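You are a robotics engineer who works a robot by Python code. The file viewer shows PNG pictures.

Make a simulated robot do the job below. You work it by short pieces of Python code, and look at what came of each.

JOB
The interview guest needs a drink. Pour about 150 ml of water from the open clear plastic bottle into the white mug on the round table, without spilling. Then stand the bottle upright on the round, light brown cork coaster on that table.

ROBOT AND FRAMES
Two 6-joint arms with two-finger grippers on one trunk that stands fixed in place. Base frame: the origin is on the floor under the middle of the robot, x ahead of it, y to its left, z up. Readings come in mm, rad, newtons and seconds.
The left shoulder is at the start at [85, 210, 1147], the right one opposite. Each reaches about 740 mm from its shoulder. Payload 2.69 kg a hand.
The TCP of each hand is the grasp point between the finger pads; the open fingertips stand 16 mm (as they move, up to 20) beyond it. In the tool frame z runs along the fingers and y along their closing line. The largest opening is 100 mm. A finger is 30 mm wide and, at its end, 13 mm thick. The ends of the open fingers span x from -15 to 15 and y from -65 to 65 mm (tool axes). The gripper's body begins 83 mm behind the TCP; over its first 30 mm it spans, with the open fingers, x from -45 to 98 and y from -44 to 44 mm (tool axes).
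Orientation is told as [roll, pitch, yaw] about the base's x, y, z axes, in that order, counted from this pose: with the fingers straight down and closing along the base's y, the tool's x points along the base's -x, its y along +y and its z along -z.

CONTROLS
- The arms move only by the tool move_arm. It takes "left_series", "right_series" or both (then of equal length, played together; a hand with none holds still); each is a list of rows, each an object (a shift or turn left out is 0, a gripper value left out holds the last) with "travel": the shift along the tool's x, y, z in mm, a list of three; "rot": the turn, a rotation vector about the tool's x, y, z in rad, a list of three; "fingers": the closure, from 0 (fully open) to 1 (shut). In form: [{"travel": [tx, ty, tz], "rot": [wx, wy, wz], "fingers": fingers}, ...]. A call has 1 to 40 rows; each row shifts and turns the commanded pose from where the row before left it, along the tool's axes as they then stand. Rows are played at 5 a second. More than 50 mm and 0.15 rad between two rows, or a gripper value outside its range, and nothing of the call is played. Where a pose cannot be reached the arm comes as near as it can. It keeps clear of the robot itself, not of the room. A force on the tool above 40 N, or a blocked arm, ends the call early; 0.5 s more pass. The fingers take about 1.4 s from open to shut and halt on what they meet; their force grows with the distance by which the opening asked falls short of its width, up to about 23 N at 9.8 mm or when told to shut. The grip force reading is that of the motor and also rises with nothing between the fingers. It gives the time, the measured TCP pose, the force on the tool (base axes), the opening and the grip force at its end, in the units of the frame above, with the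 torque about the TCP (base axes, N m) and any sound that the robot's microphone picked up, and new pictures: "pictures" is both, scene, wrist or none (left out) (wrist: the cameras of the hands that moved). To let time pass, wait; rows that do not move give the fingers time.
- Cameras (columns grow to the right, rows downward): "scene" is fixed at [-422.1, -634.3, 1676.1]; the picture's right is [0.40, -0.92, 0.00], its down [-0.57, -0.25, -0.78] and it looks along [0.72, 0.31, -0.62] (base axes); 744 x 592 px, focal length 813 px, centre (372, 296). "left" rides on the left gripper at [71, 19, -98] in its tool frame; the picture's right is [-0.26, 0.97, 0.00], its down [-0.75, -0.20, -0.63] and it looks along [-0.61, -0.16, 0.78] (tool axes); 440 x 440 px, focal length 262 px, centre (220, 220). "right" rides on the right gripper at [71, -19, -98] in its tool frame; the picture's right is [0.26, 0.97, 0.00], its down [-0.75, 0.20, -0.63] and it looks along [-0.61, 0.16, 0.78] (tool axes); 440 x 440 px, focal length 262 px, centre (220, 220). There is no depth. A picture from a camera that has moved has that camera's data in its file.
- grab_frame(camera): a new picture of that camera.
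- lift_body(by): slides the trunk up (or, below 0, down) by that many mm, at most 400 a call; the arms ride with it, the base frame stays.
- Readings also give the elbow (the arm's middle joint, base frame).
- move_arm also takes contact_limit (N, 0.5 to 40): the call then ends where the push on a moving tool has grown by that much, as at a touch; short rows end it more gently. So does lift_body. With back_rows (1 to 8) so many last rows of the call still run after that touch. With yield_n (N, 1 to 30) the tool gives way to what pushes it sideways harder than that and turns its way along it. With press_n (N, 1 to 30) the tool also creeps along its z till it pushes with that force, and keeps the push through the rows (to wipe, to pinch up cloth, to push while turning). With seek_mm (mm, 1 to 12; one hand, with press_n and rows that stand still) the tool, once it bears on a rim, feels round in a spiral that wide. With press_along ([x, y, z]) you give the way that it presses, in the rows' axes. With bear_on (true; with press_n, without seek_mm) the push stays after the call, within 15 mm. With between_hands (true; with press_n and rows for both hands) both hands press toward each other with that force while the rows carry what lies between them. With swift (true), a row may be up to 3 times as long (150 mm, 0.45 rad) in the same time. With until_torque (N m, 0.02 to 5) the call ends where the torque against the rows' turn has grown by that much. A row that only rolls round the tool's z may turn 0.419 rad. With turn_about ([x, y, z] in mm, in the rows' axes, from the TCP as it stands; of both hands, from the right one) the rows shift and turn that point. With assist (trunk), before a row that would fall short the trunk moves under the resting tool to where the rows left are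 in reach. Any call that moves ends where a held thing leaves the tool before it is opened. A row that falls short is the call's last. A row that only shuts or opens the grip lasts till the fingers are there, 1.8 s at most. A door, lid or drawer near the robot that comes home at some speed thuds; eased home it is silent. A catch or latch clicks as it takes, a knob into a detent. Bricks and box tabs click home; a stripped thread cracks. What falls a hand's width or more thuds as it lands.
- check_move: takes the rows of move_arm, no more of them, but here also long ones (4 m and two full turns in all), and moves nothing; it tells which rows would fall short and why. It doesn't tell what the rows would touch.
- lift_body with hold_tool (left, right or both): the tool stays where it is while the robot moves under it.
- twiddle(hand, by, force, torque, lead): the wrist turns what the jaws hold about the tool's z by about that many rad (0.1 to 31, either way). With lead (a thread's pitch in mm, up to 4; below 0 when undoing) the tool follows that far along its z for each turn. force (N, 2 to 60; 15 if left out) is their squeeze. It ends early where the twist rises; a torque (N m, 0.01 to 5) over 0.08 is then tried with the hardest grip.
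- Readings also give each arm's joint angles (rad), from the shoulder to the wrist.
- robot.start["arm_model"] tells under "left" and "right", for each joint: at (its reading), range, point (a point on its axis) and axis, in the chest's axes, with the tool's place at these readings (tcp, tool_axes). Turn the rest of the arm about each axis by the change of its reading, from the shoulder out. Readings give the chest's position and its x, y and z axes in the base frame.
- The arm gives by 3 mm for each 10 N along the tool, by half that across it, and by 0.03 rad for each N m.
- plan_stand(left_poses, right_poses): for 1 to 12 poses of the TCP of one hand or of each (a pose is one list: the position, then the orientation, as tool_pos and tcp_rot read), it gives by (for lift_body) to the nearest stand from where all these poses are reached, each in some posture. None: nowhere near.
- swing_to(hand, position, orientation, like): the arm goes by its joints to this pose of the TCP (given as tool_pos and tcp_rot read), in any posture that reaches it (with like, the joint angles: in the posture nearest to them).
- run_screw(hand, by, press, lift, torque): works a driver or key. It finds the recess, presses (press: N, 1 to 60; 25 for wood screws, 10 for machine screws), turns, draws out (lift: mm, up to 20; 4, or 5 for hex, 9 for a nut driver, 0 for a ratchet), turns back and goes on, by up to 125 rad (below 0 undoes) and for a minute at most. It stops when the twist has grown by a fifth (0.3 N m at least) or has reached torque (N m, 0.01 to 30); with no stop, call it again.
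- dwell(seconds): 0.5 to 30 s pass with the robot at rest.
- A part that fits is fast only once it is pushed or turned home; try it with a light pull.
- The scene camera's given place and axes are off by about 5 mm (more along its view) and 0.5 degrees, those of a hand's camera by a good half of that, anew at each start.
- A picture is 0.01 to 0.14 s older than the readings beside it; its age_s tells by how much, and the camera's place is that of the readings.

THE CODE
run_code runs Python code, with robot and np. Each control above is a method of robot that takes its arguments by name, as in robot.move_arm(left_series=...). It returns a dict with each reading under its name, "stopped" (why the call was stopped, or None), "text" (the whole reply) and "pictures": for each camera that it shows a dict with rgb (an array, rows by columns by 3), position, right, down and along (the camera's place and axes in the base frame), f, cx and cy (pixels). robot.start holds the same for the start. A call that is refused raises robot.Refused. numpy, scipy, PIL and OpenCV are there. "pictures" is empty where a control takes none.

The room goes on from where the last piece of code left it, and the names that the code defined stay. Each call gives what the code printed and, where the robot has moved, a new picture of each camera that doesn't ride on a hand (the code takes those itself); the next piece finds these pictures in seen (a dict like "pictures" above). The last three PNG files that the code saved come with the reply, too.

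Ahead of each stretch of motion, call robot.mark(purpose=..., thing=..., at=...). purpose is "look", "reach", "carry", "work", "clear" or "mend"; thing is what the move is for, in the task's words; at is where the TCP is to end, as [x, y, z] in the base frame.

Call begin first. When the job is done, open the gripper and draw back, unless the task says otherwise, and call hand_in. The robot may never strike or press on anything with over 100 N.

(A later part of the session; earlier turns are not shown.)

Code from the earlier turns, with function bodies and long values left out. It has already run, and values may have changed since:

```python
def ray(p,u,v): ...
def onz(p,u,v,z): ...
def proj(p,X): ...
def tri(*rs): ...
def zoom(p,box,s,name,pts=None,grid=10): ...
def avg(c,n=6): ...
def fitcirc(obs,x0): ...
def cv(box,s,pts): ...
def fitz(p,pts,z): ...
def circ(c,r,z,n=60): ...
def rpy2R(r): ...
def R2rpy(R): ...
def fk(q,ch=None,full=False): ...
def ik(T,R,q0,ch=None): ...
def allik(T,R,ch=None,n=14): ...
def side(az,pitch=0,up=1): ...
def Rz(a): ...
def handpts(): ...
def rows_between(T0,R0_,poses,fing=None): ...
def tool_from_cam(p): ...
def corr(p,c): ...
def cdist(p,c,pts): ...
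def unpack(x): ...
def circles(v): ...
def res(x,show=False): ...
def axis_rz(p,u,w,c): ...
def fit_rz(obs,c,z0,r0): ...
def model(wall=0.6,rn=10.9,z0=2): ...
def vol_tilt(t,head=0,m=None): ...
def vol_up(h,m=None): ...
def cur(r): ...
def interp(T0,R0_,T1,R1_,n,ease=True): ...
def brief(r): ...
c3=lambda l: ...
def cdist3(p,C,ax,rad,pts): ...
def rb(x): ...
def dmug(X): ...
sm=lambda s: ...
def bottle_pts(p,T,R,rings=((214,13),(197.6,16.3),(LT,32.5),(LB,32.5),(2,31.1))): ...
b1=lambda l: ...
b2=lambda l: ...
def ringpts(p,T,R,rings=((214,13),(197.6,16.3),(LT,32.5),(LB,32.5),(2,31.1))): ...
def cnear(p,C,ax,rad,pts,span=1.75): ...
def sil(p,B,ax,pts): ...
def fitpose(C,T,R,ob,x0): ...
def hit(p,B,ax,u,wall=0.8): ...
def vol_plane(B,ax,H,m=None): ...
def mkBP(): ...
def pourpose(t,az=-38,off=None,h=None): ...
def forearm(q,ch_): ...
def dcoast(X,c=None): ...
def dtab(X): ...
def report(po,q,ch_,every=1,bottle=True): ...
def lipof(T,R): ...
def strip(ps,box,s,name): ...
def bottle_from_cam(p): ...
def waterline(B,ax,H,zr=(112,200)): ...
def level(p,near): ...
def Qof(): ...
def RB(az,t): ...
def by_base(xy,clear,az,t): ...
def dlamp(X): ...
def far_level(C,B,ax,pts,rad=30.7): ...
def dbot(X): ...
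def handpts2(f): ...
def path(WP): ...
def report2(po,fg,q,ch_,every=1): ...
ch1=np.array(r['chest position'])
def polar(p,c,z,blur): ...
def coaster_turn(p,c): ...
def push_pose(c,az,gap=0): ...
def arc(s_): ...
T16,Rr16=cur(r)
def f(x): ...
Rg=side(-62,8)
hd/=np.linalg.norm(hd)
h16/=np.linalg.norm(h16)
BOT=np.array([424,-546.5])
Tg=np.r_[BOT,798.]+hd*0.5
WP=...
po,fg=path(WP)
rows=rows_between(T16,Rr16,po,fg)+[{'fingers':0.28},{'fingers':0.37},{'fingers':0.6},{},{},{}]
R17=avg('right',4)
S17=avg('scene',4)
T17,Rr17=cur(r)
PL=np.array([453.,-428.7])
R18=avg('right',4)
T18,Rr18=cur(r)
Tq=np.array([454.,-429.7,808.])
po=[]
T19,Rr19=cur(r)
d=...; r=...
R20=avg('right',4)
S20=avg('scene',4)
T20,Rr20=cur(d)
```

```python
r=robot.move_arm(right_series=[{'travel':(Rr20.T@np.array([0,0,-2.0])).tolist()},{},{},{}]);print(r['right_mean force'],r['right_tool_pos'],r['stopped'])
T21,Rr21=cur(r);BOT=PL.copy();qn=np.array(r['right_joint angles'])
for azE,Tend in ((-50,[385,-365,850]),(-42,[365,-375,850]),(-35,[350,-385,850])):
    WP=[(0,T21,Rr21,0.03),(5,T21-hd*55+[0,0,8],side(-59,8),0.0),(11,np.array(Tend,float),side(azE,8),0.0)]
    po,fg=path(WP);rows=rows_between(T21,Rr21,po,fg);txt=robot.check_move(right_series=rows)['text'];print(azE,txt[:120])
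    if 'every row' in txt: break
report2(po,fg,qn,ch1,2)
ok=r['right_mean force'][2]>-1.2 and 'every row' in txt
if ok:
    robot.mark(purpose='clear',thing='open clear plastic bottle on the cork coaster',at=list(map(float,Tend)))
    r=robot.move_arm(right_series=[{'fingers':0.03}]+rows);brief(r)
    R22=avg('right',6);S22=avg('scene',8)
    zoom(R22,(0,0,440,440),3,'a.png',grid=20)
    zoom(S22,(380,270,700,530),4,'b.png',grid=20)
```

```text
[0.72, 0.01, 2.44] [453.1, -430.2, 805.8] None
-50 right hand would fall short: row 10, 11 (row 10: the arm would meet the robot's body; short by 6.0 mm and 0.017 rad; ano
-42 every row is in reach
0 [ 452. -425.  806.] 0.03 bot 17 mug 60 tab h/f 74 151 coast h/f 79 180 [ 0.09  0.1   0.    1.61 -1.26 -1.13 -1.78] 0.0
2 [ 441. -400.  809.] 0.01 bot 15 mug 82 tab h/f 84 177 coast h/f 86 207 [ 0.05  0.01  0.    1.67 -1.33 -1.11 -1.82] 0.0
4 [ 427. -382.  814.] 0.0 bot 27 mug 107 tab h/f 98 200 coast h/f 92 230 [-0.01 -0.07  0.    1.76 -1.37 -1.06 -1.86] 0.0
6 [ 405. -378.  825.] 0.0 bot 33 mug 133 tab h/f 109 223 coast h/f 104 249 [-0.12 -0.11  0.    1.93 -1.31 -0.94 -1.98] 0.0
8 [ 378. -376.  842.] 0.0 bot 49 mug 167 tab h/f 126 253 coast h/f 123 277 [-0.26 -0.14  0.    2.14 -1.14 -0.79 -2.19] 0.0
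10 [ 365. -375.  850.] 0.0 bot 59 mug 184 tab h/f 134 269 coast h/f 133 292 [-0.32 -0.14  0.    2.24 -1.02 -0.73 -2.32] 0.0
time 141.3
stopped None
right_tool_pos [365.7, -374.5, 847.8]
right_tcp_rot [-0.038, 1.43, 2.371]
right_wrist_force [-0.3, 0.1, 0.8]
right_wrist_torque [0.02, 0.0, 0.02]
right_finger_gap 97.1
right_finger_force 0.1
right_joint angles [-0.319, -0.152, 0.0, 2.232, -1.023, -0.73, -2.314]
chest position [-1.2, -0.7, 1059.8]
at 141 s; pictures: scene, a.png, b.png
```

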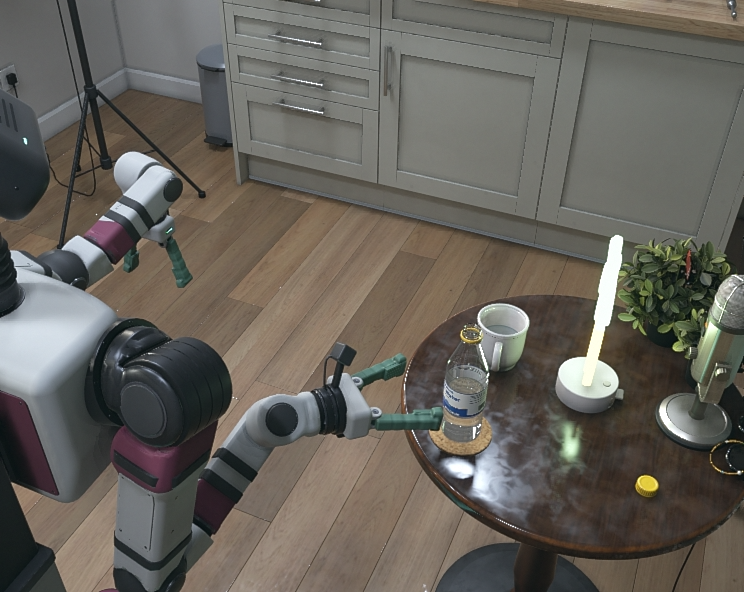

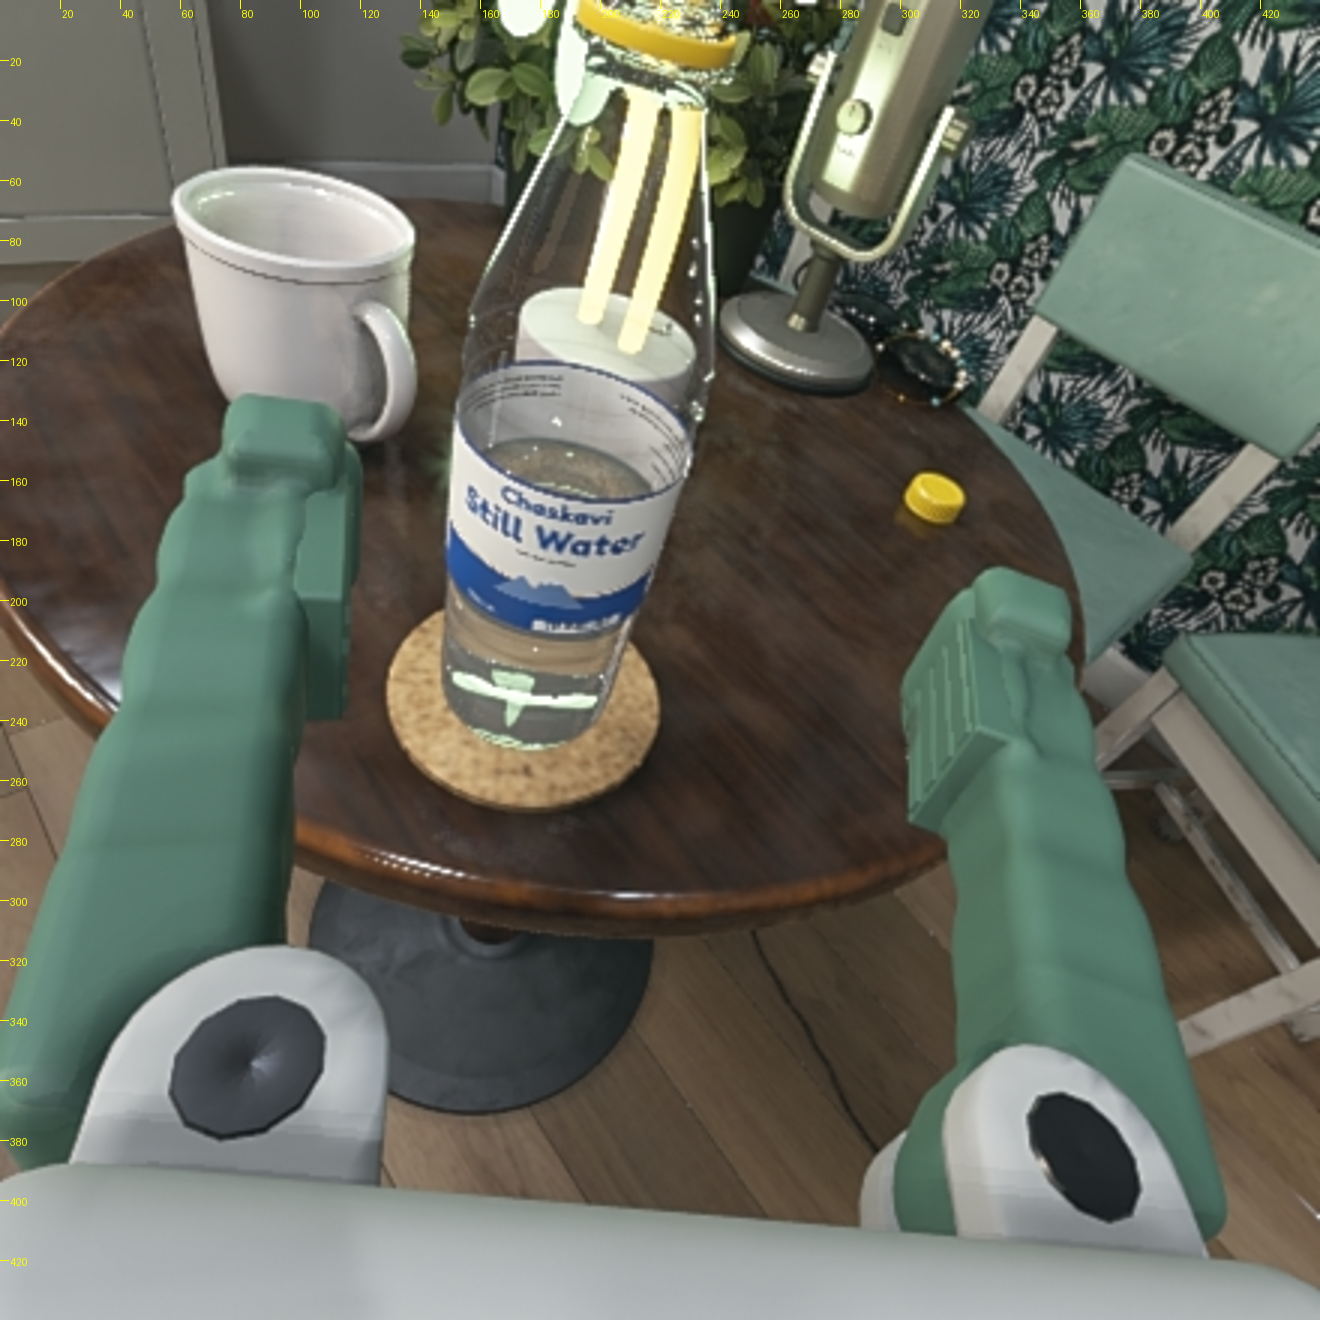

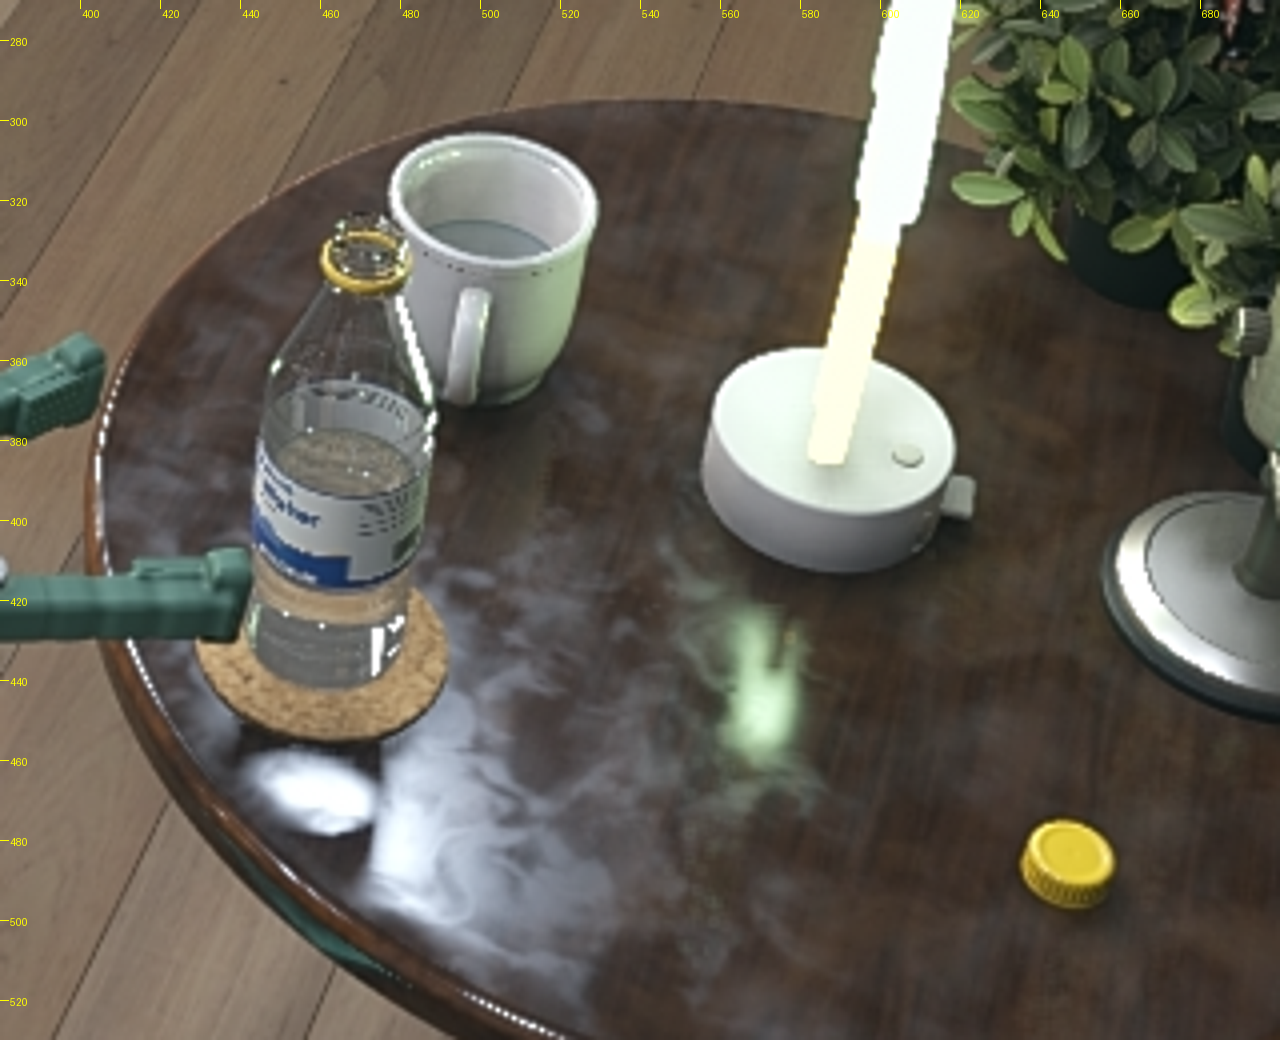

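Request:
hand_in()

```text
Handed in.
```

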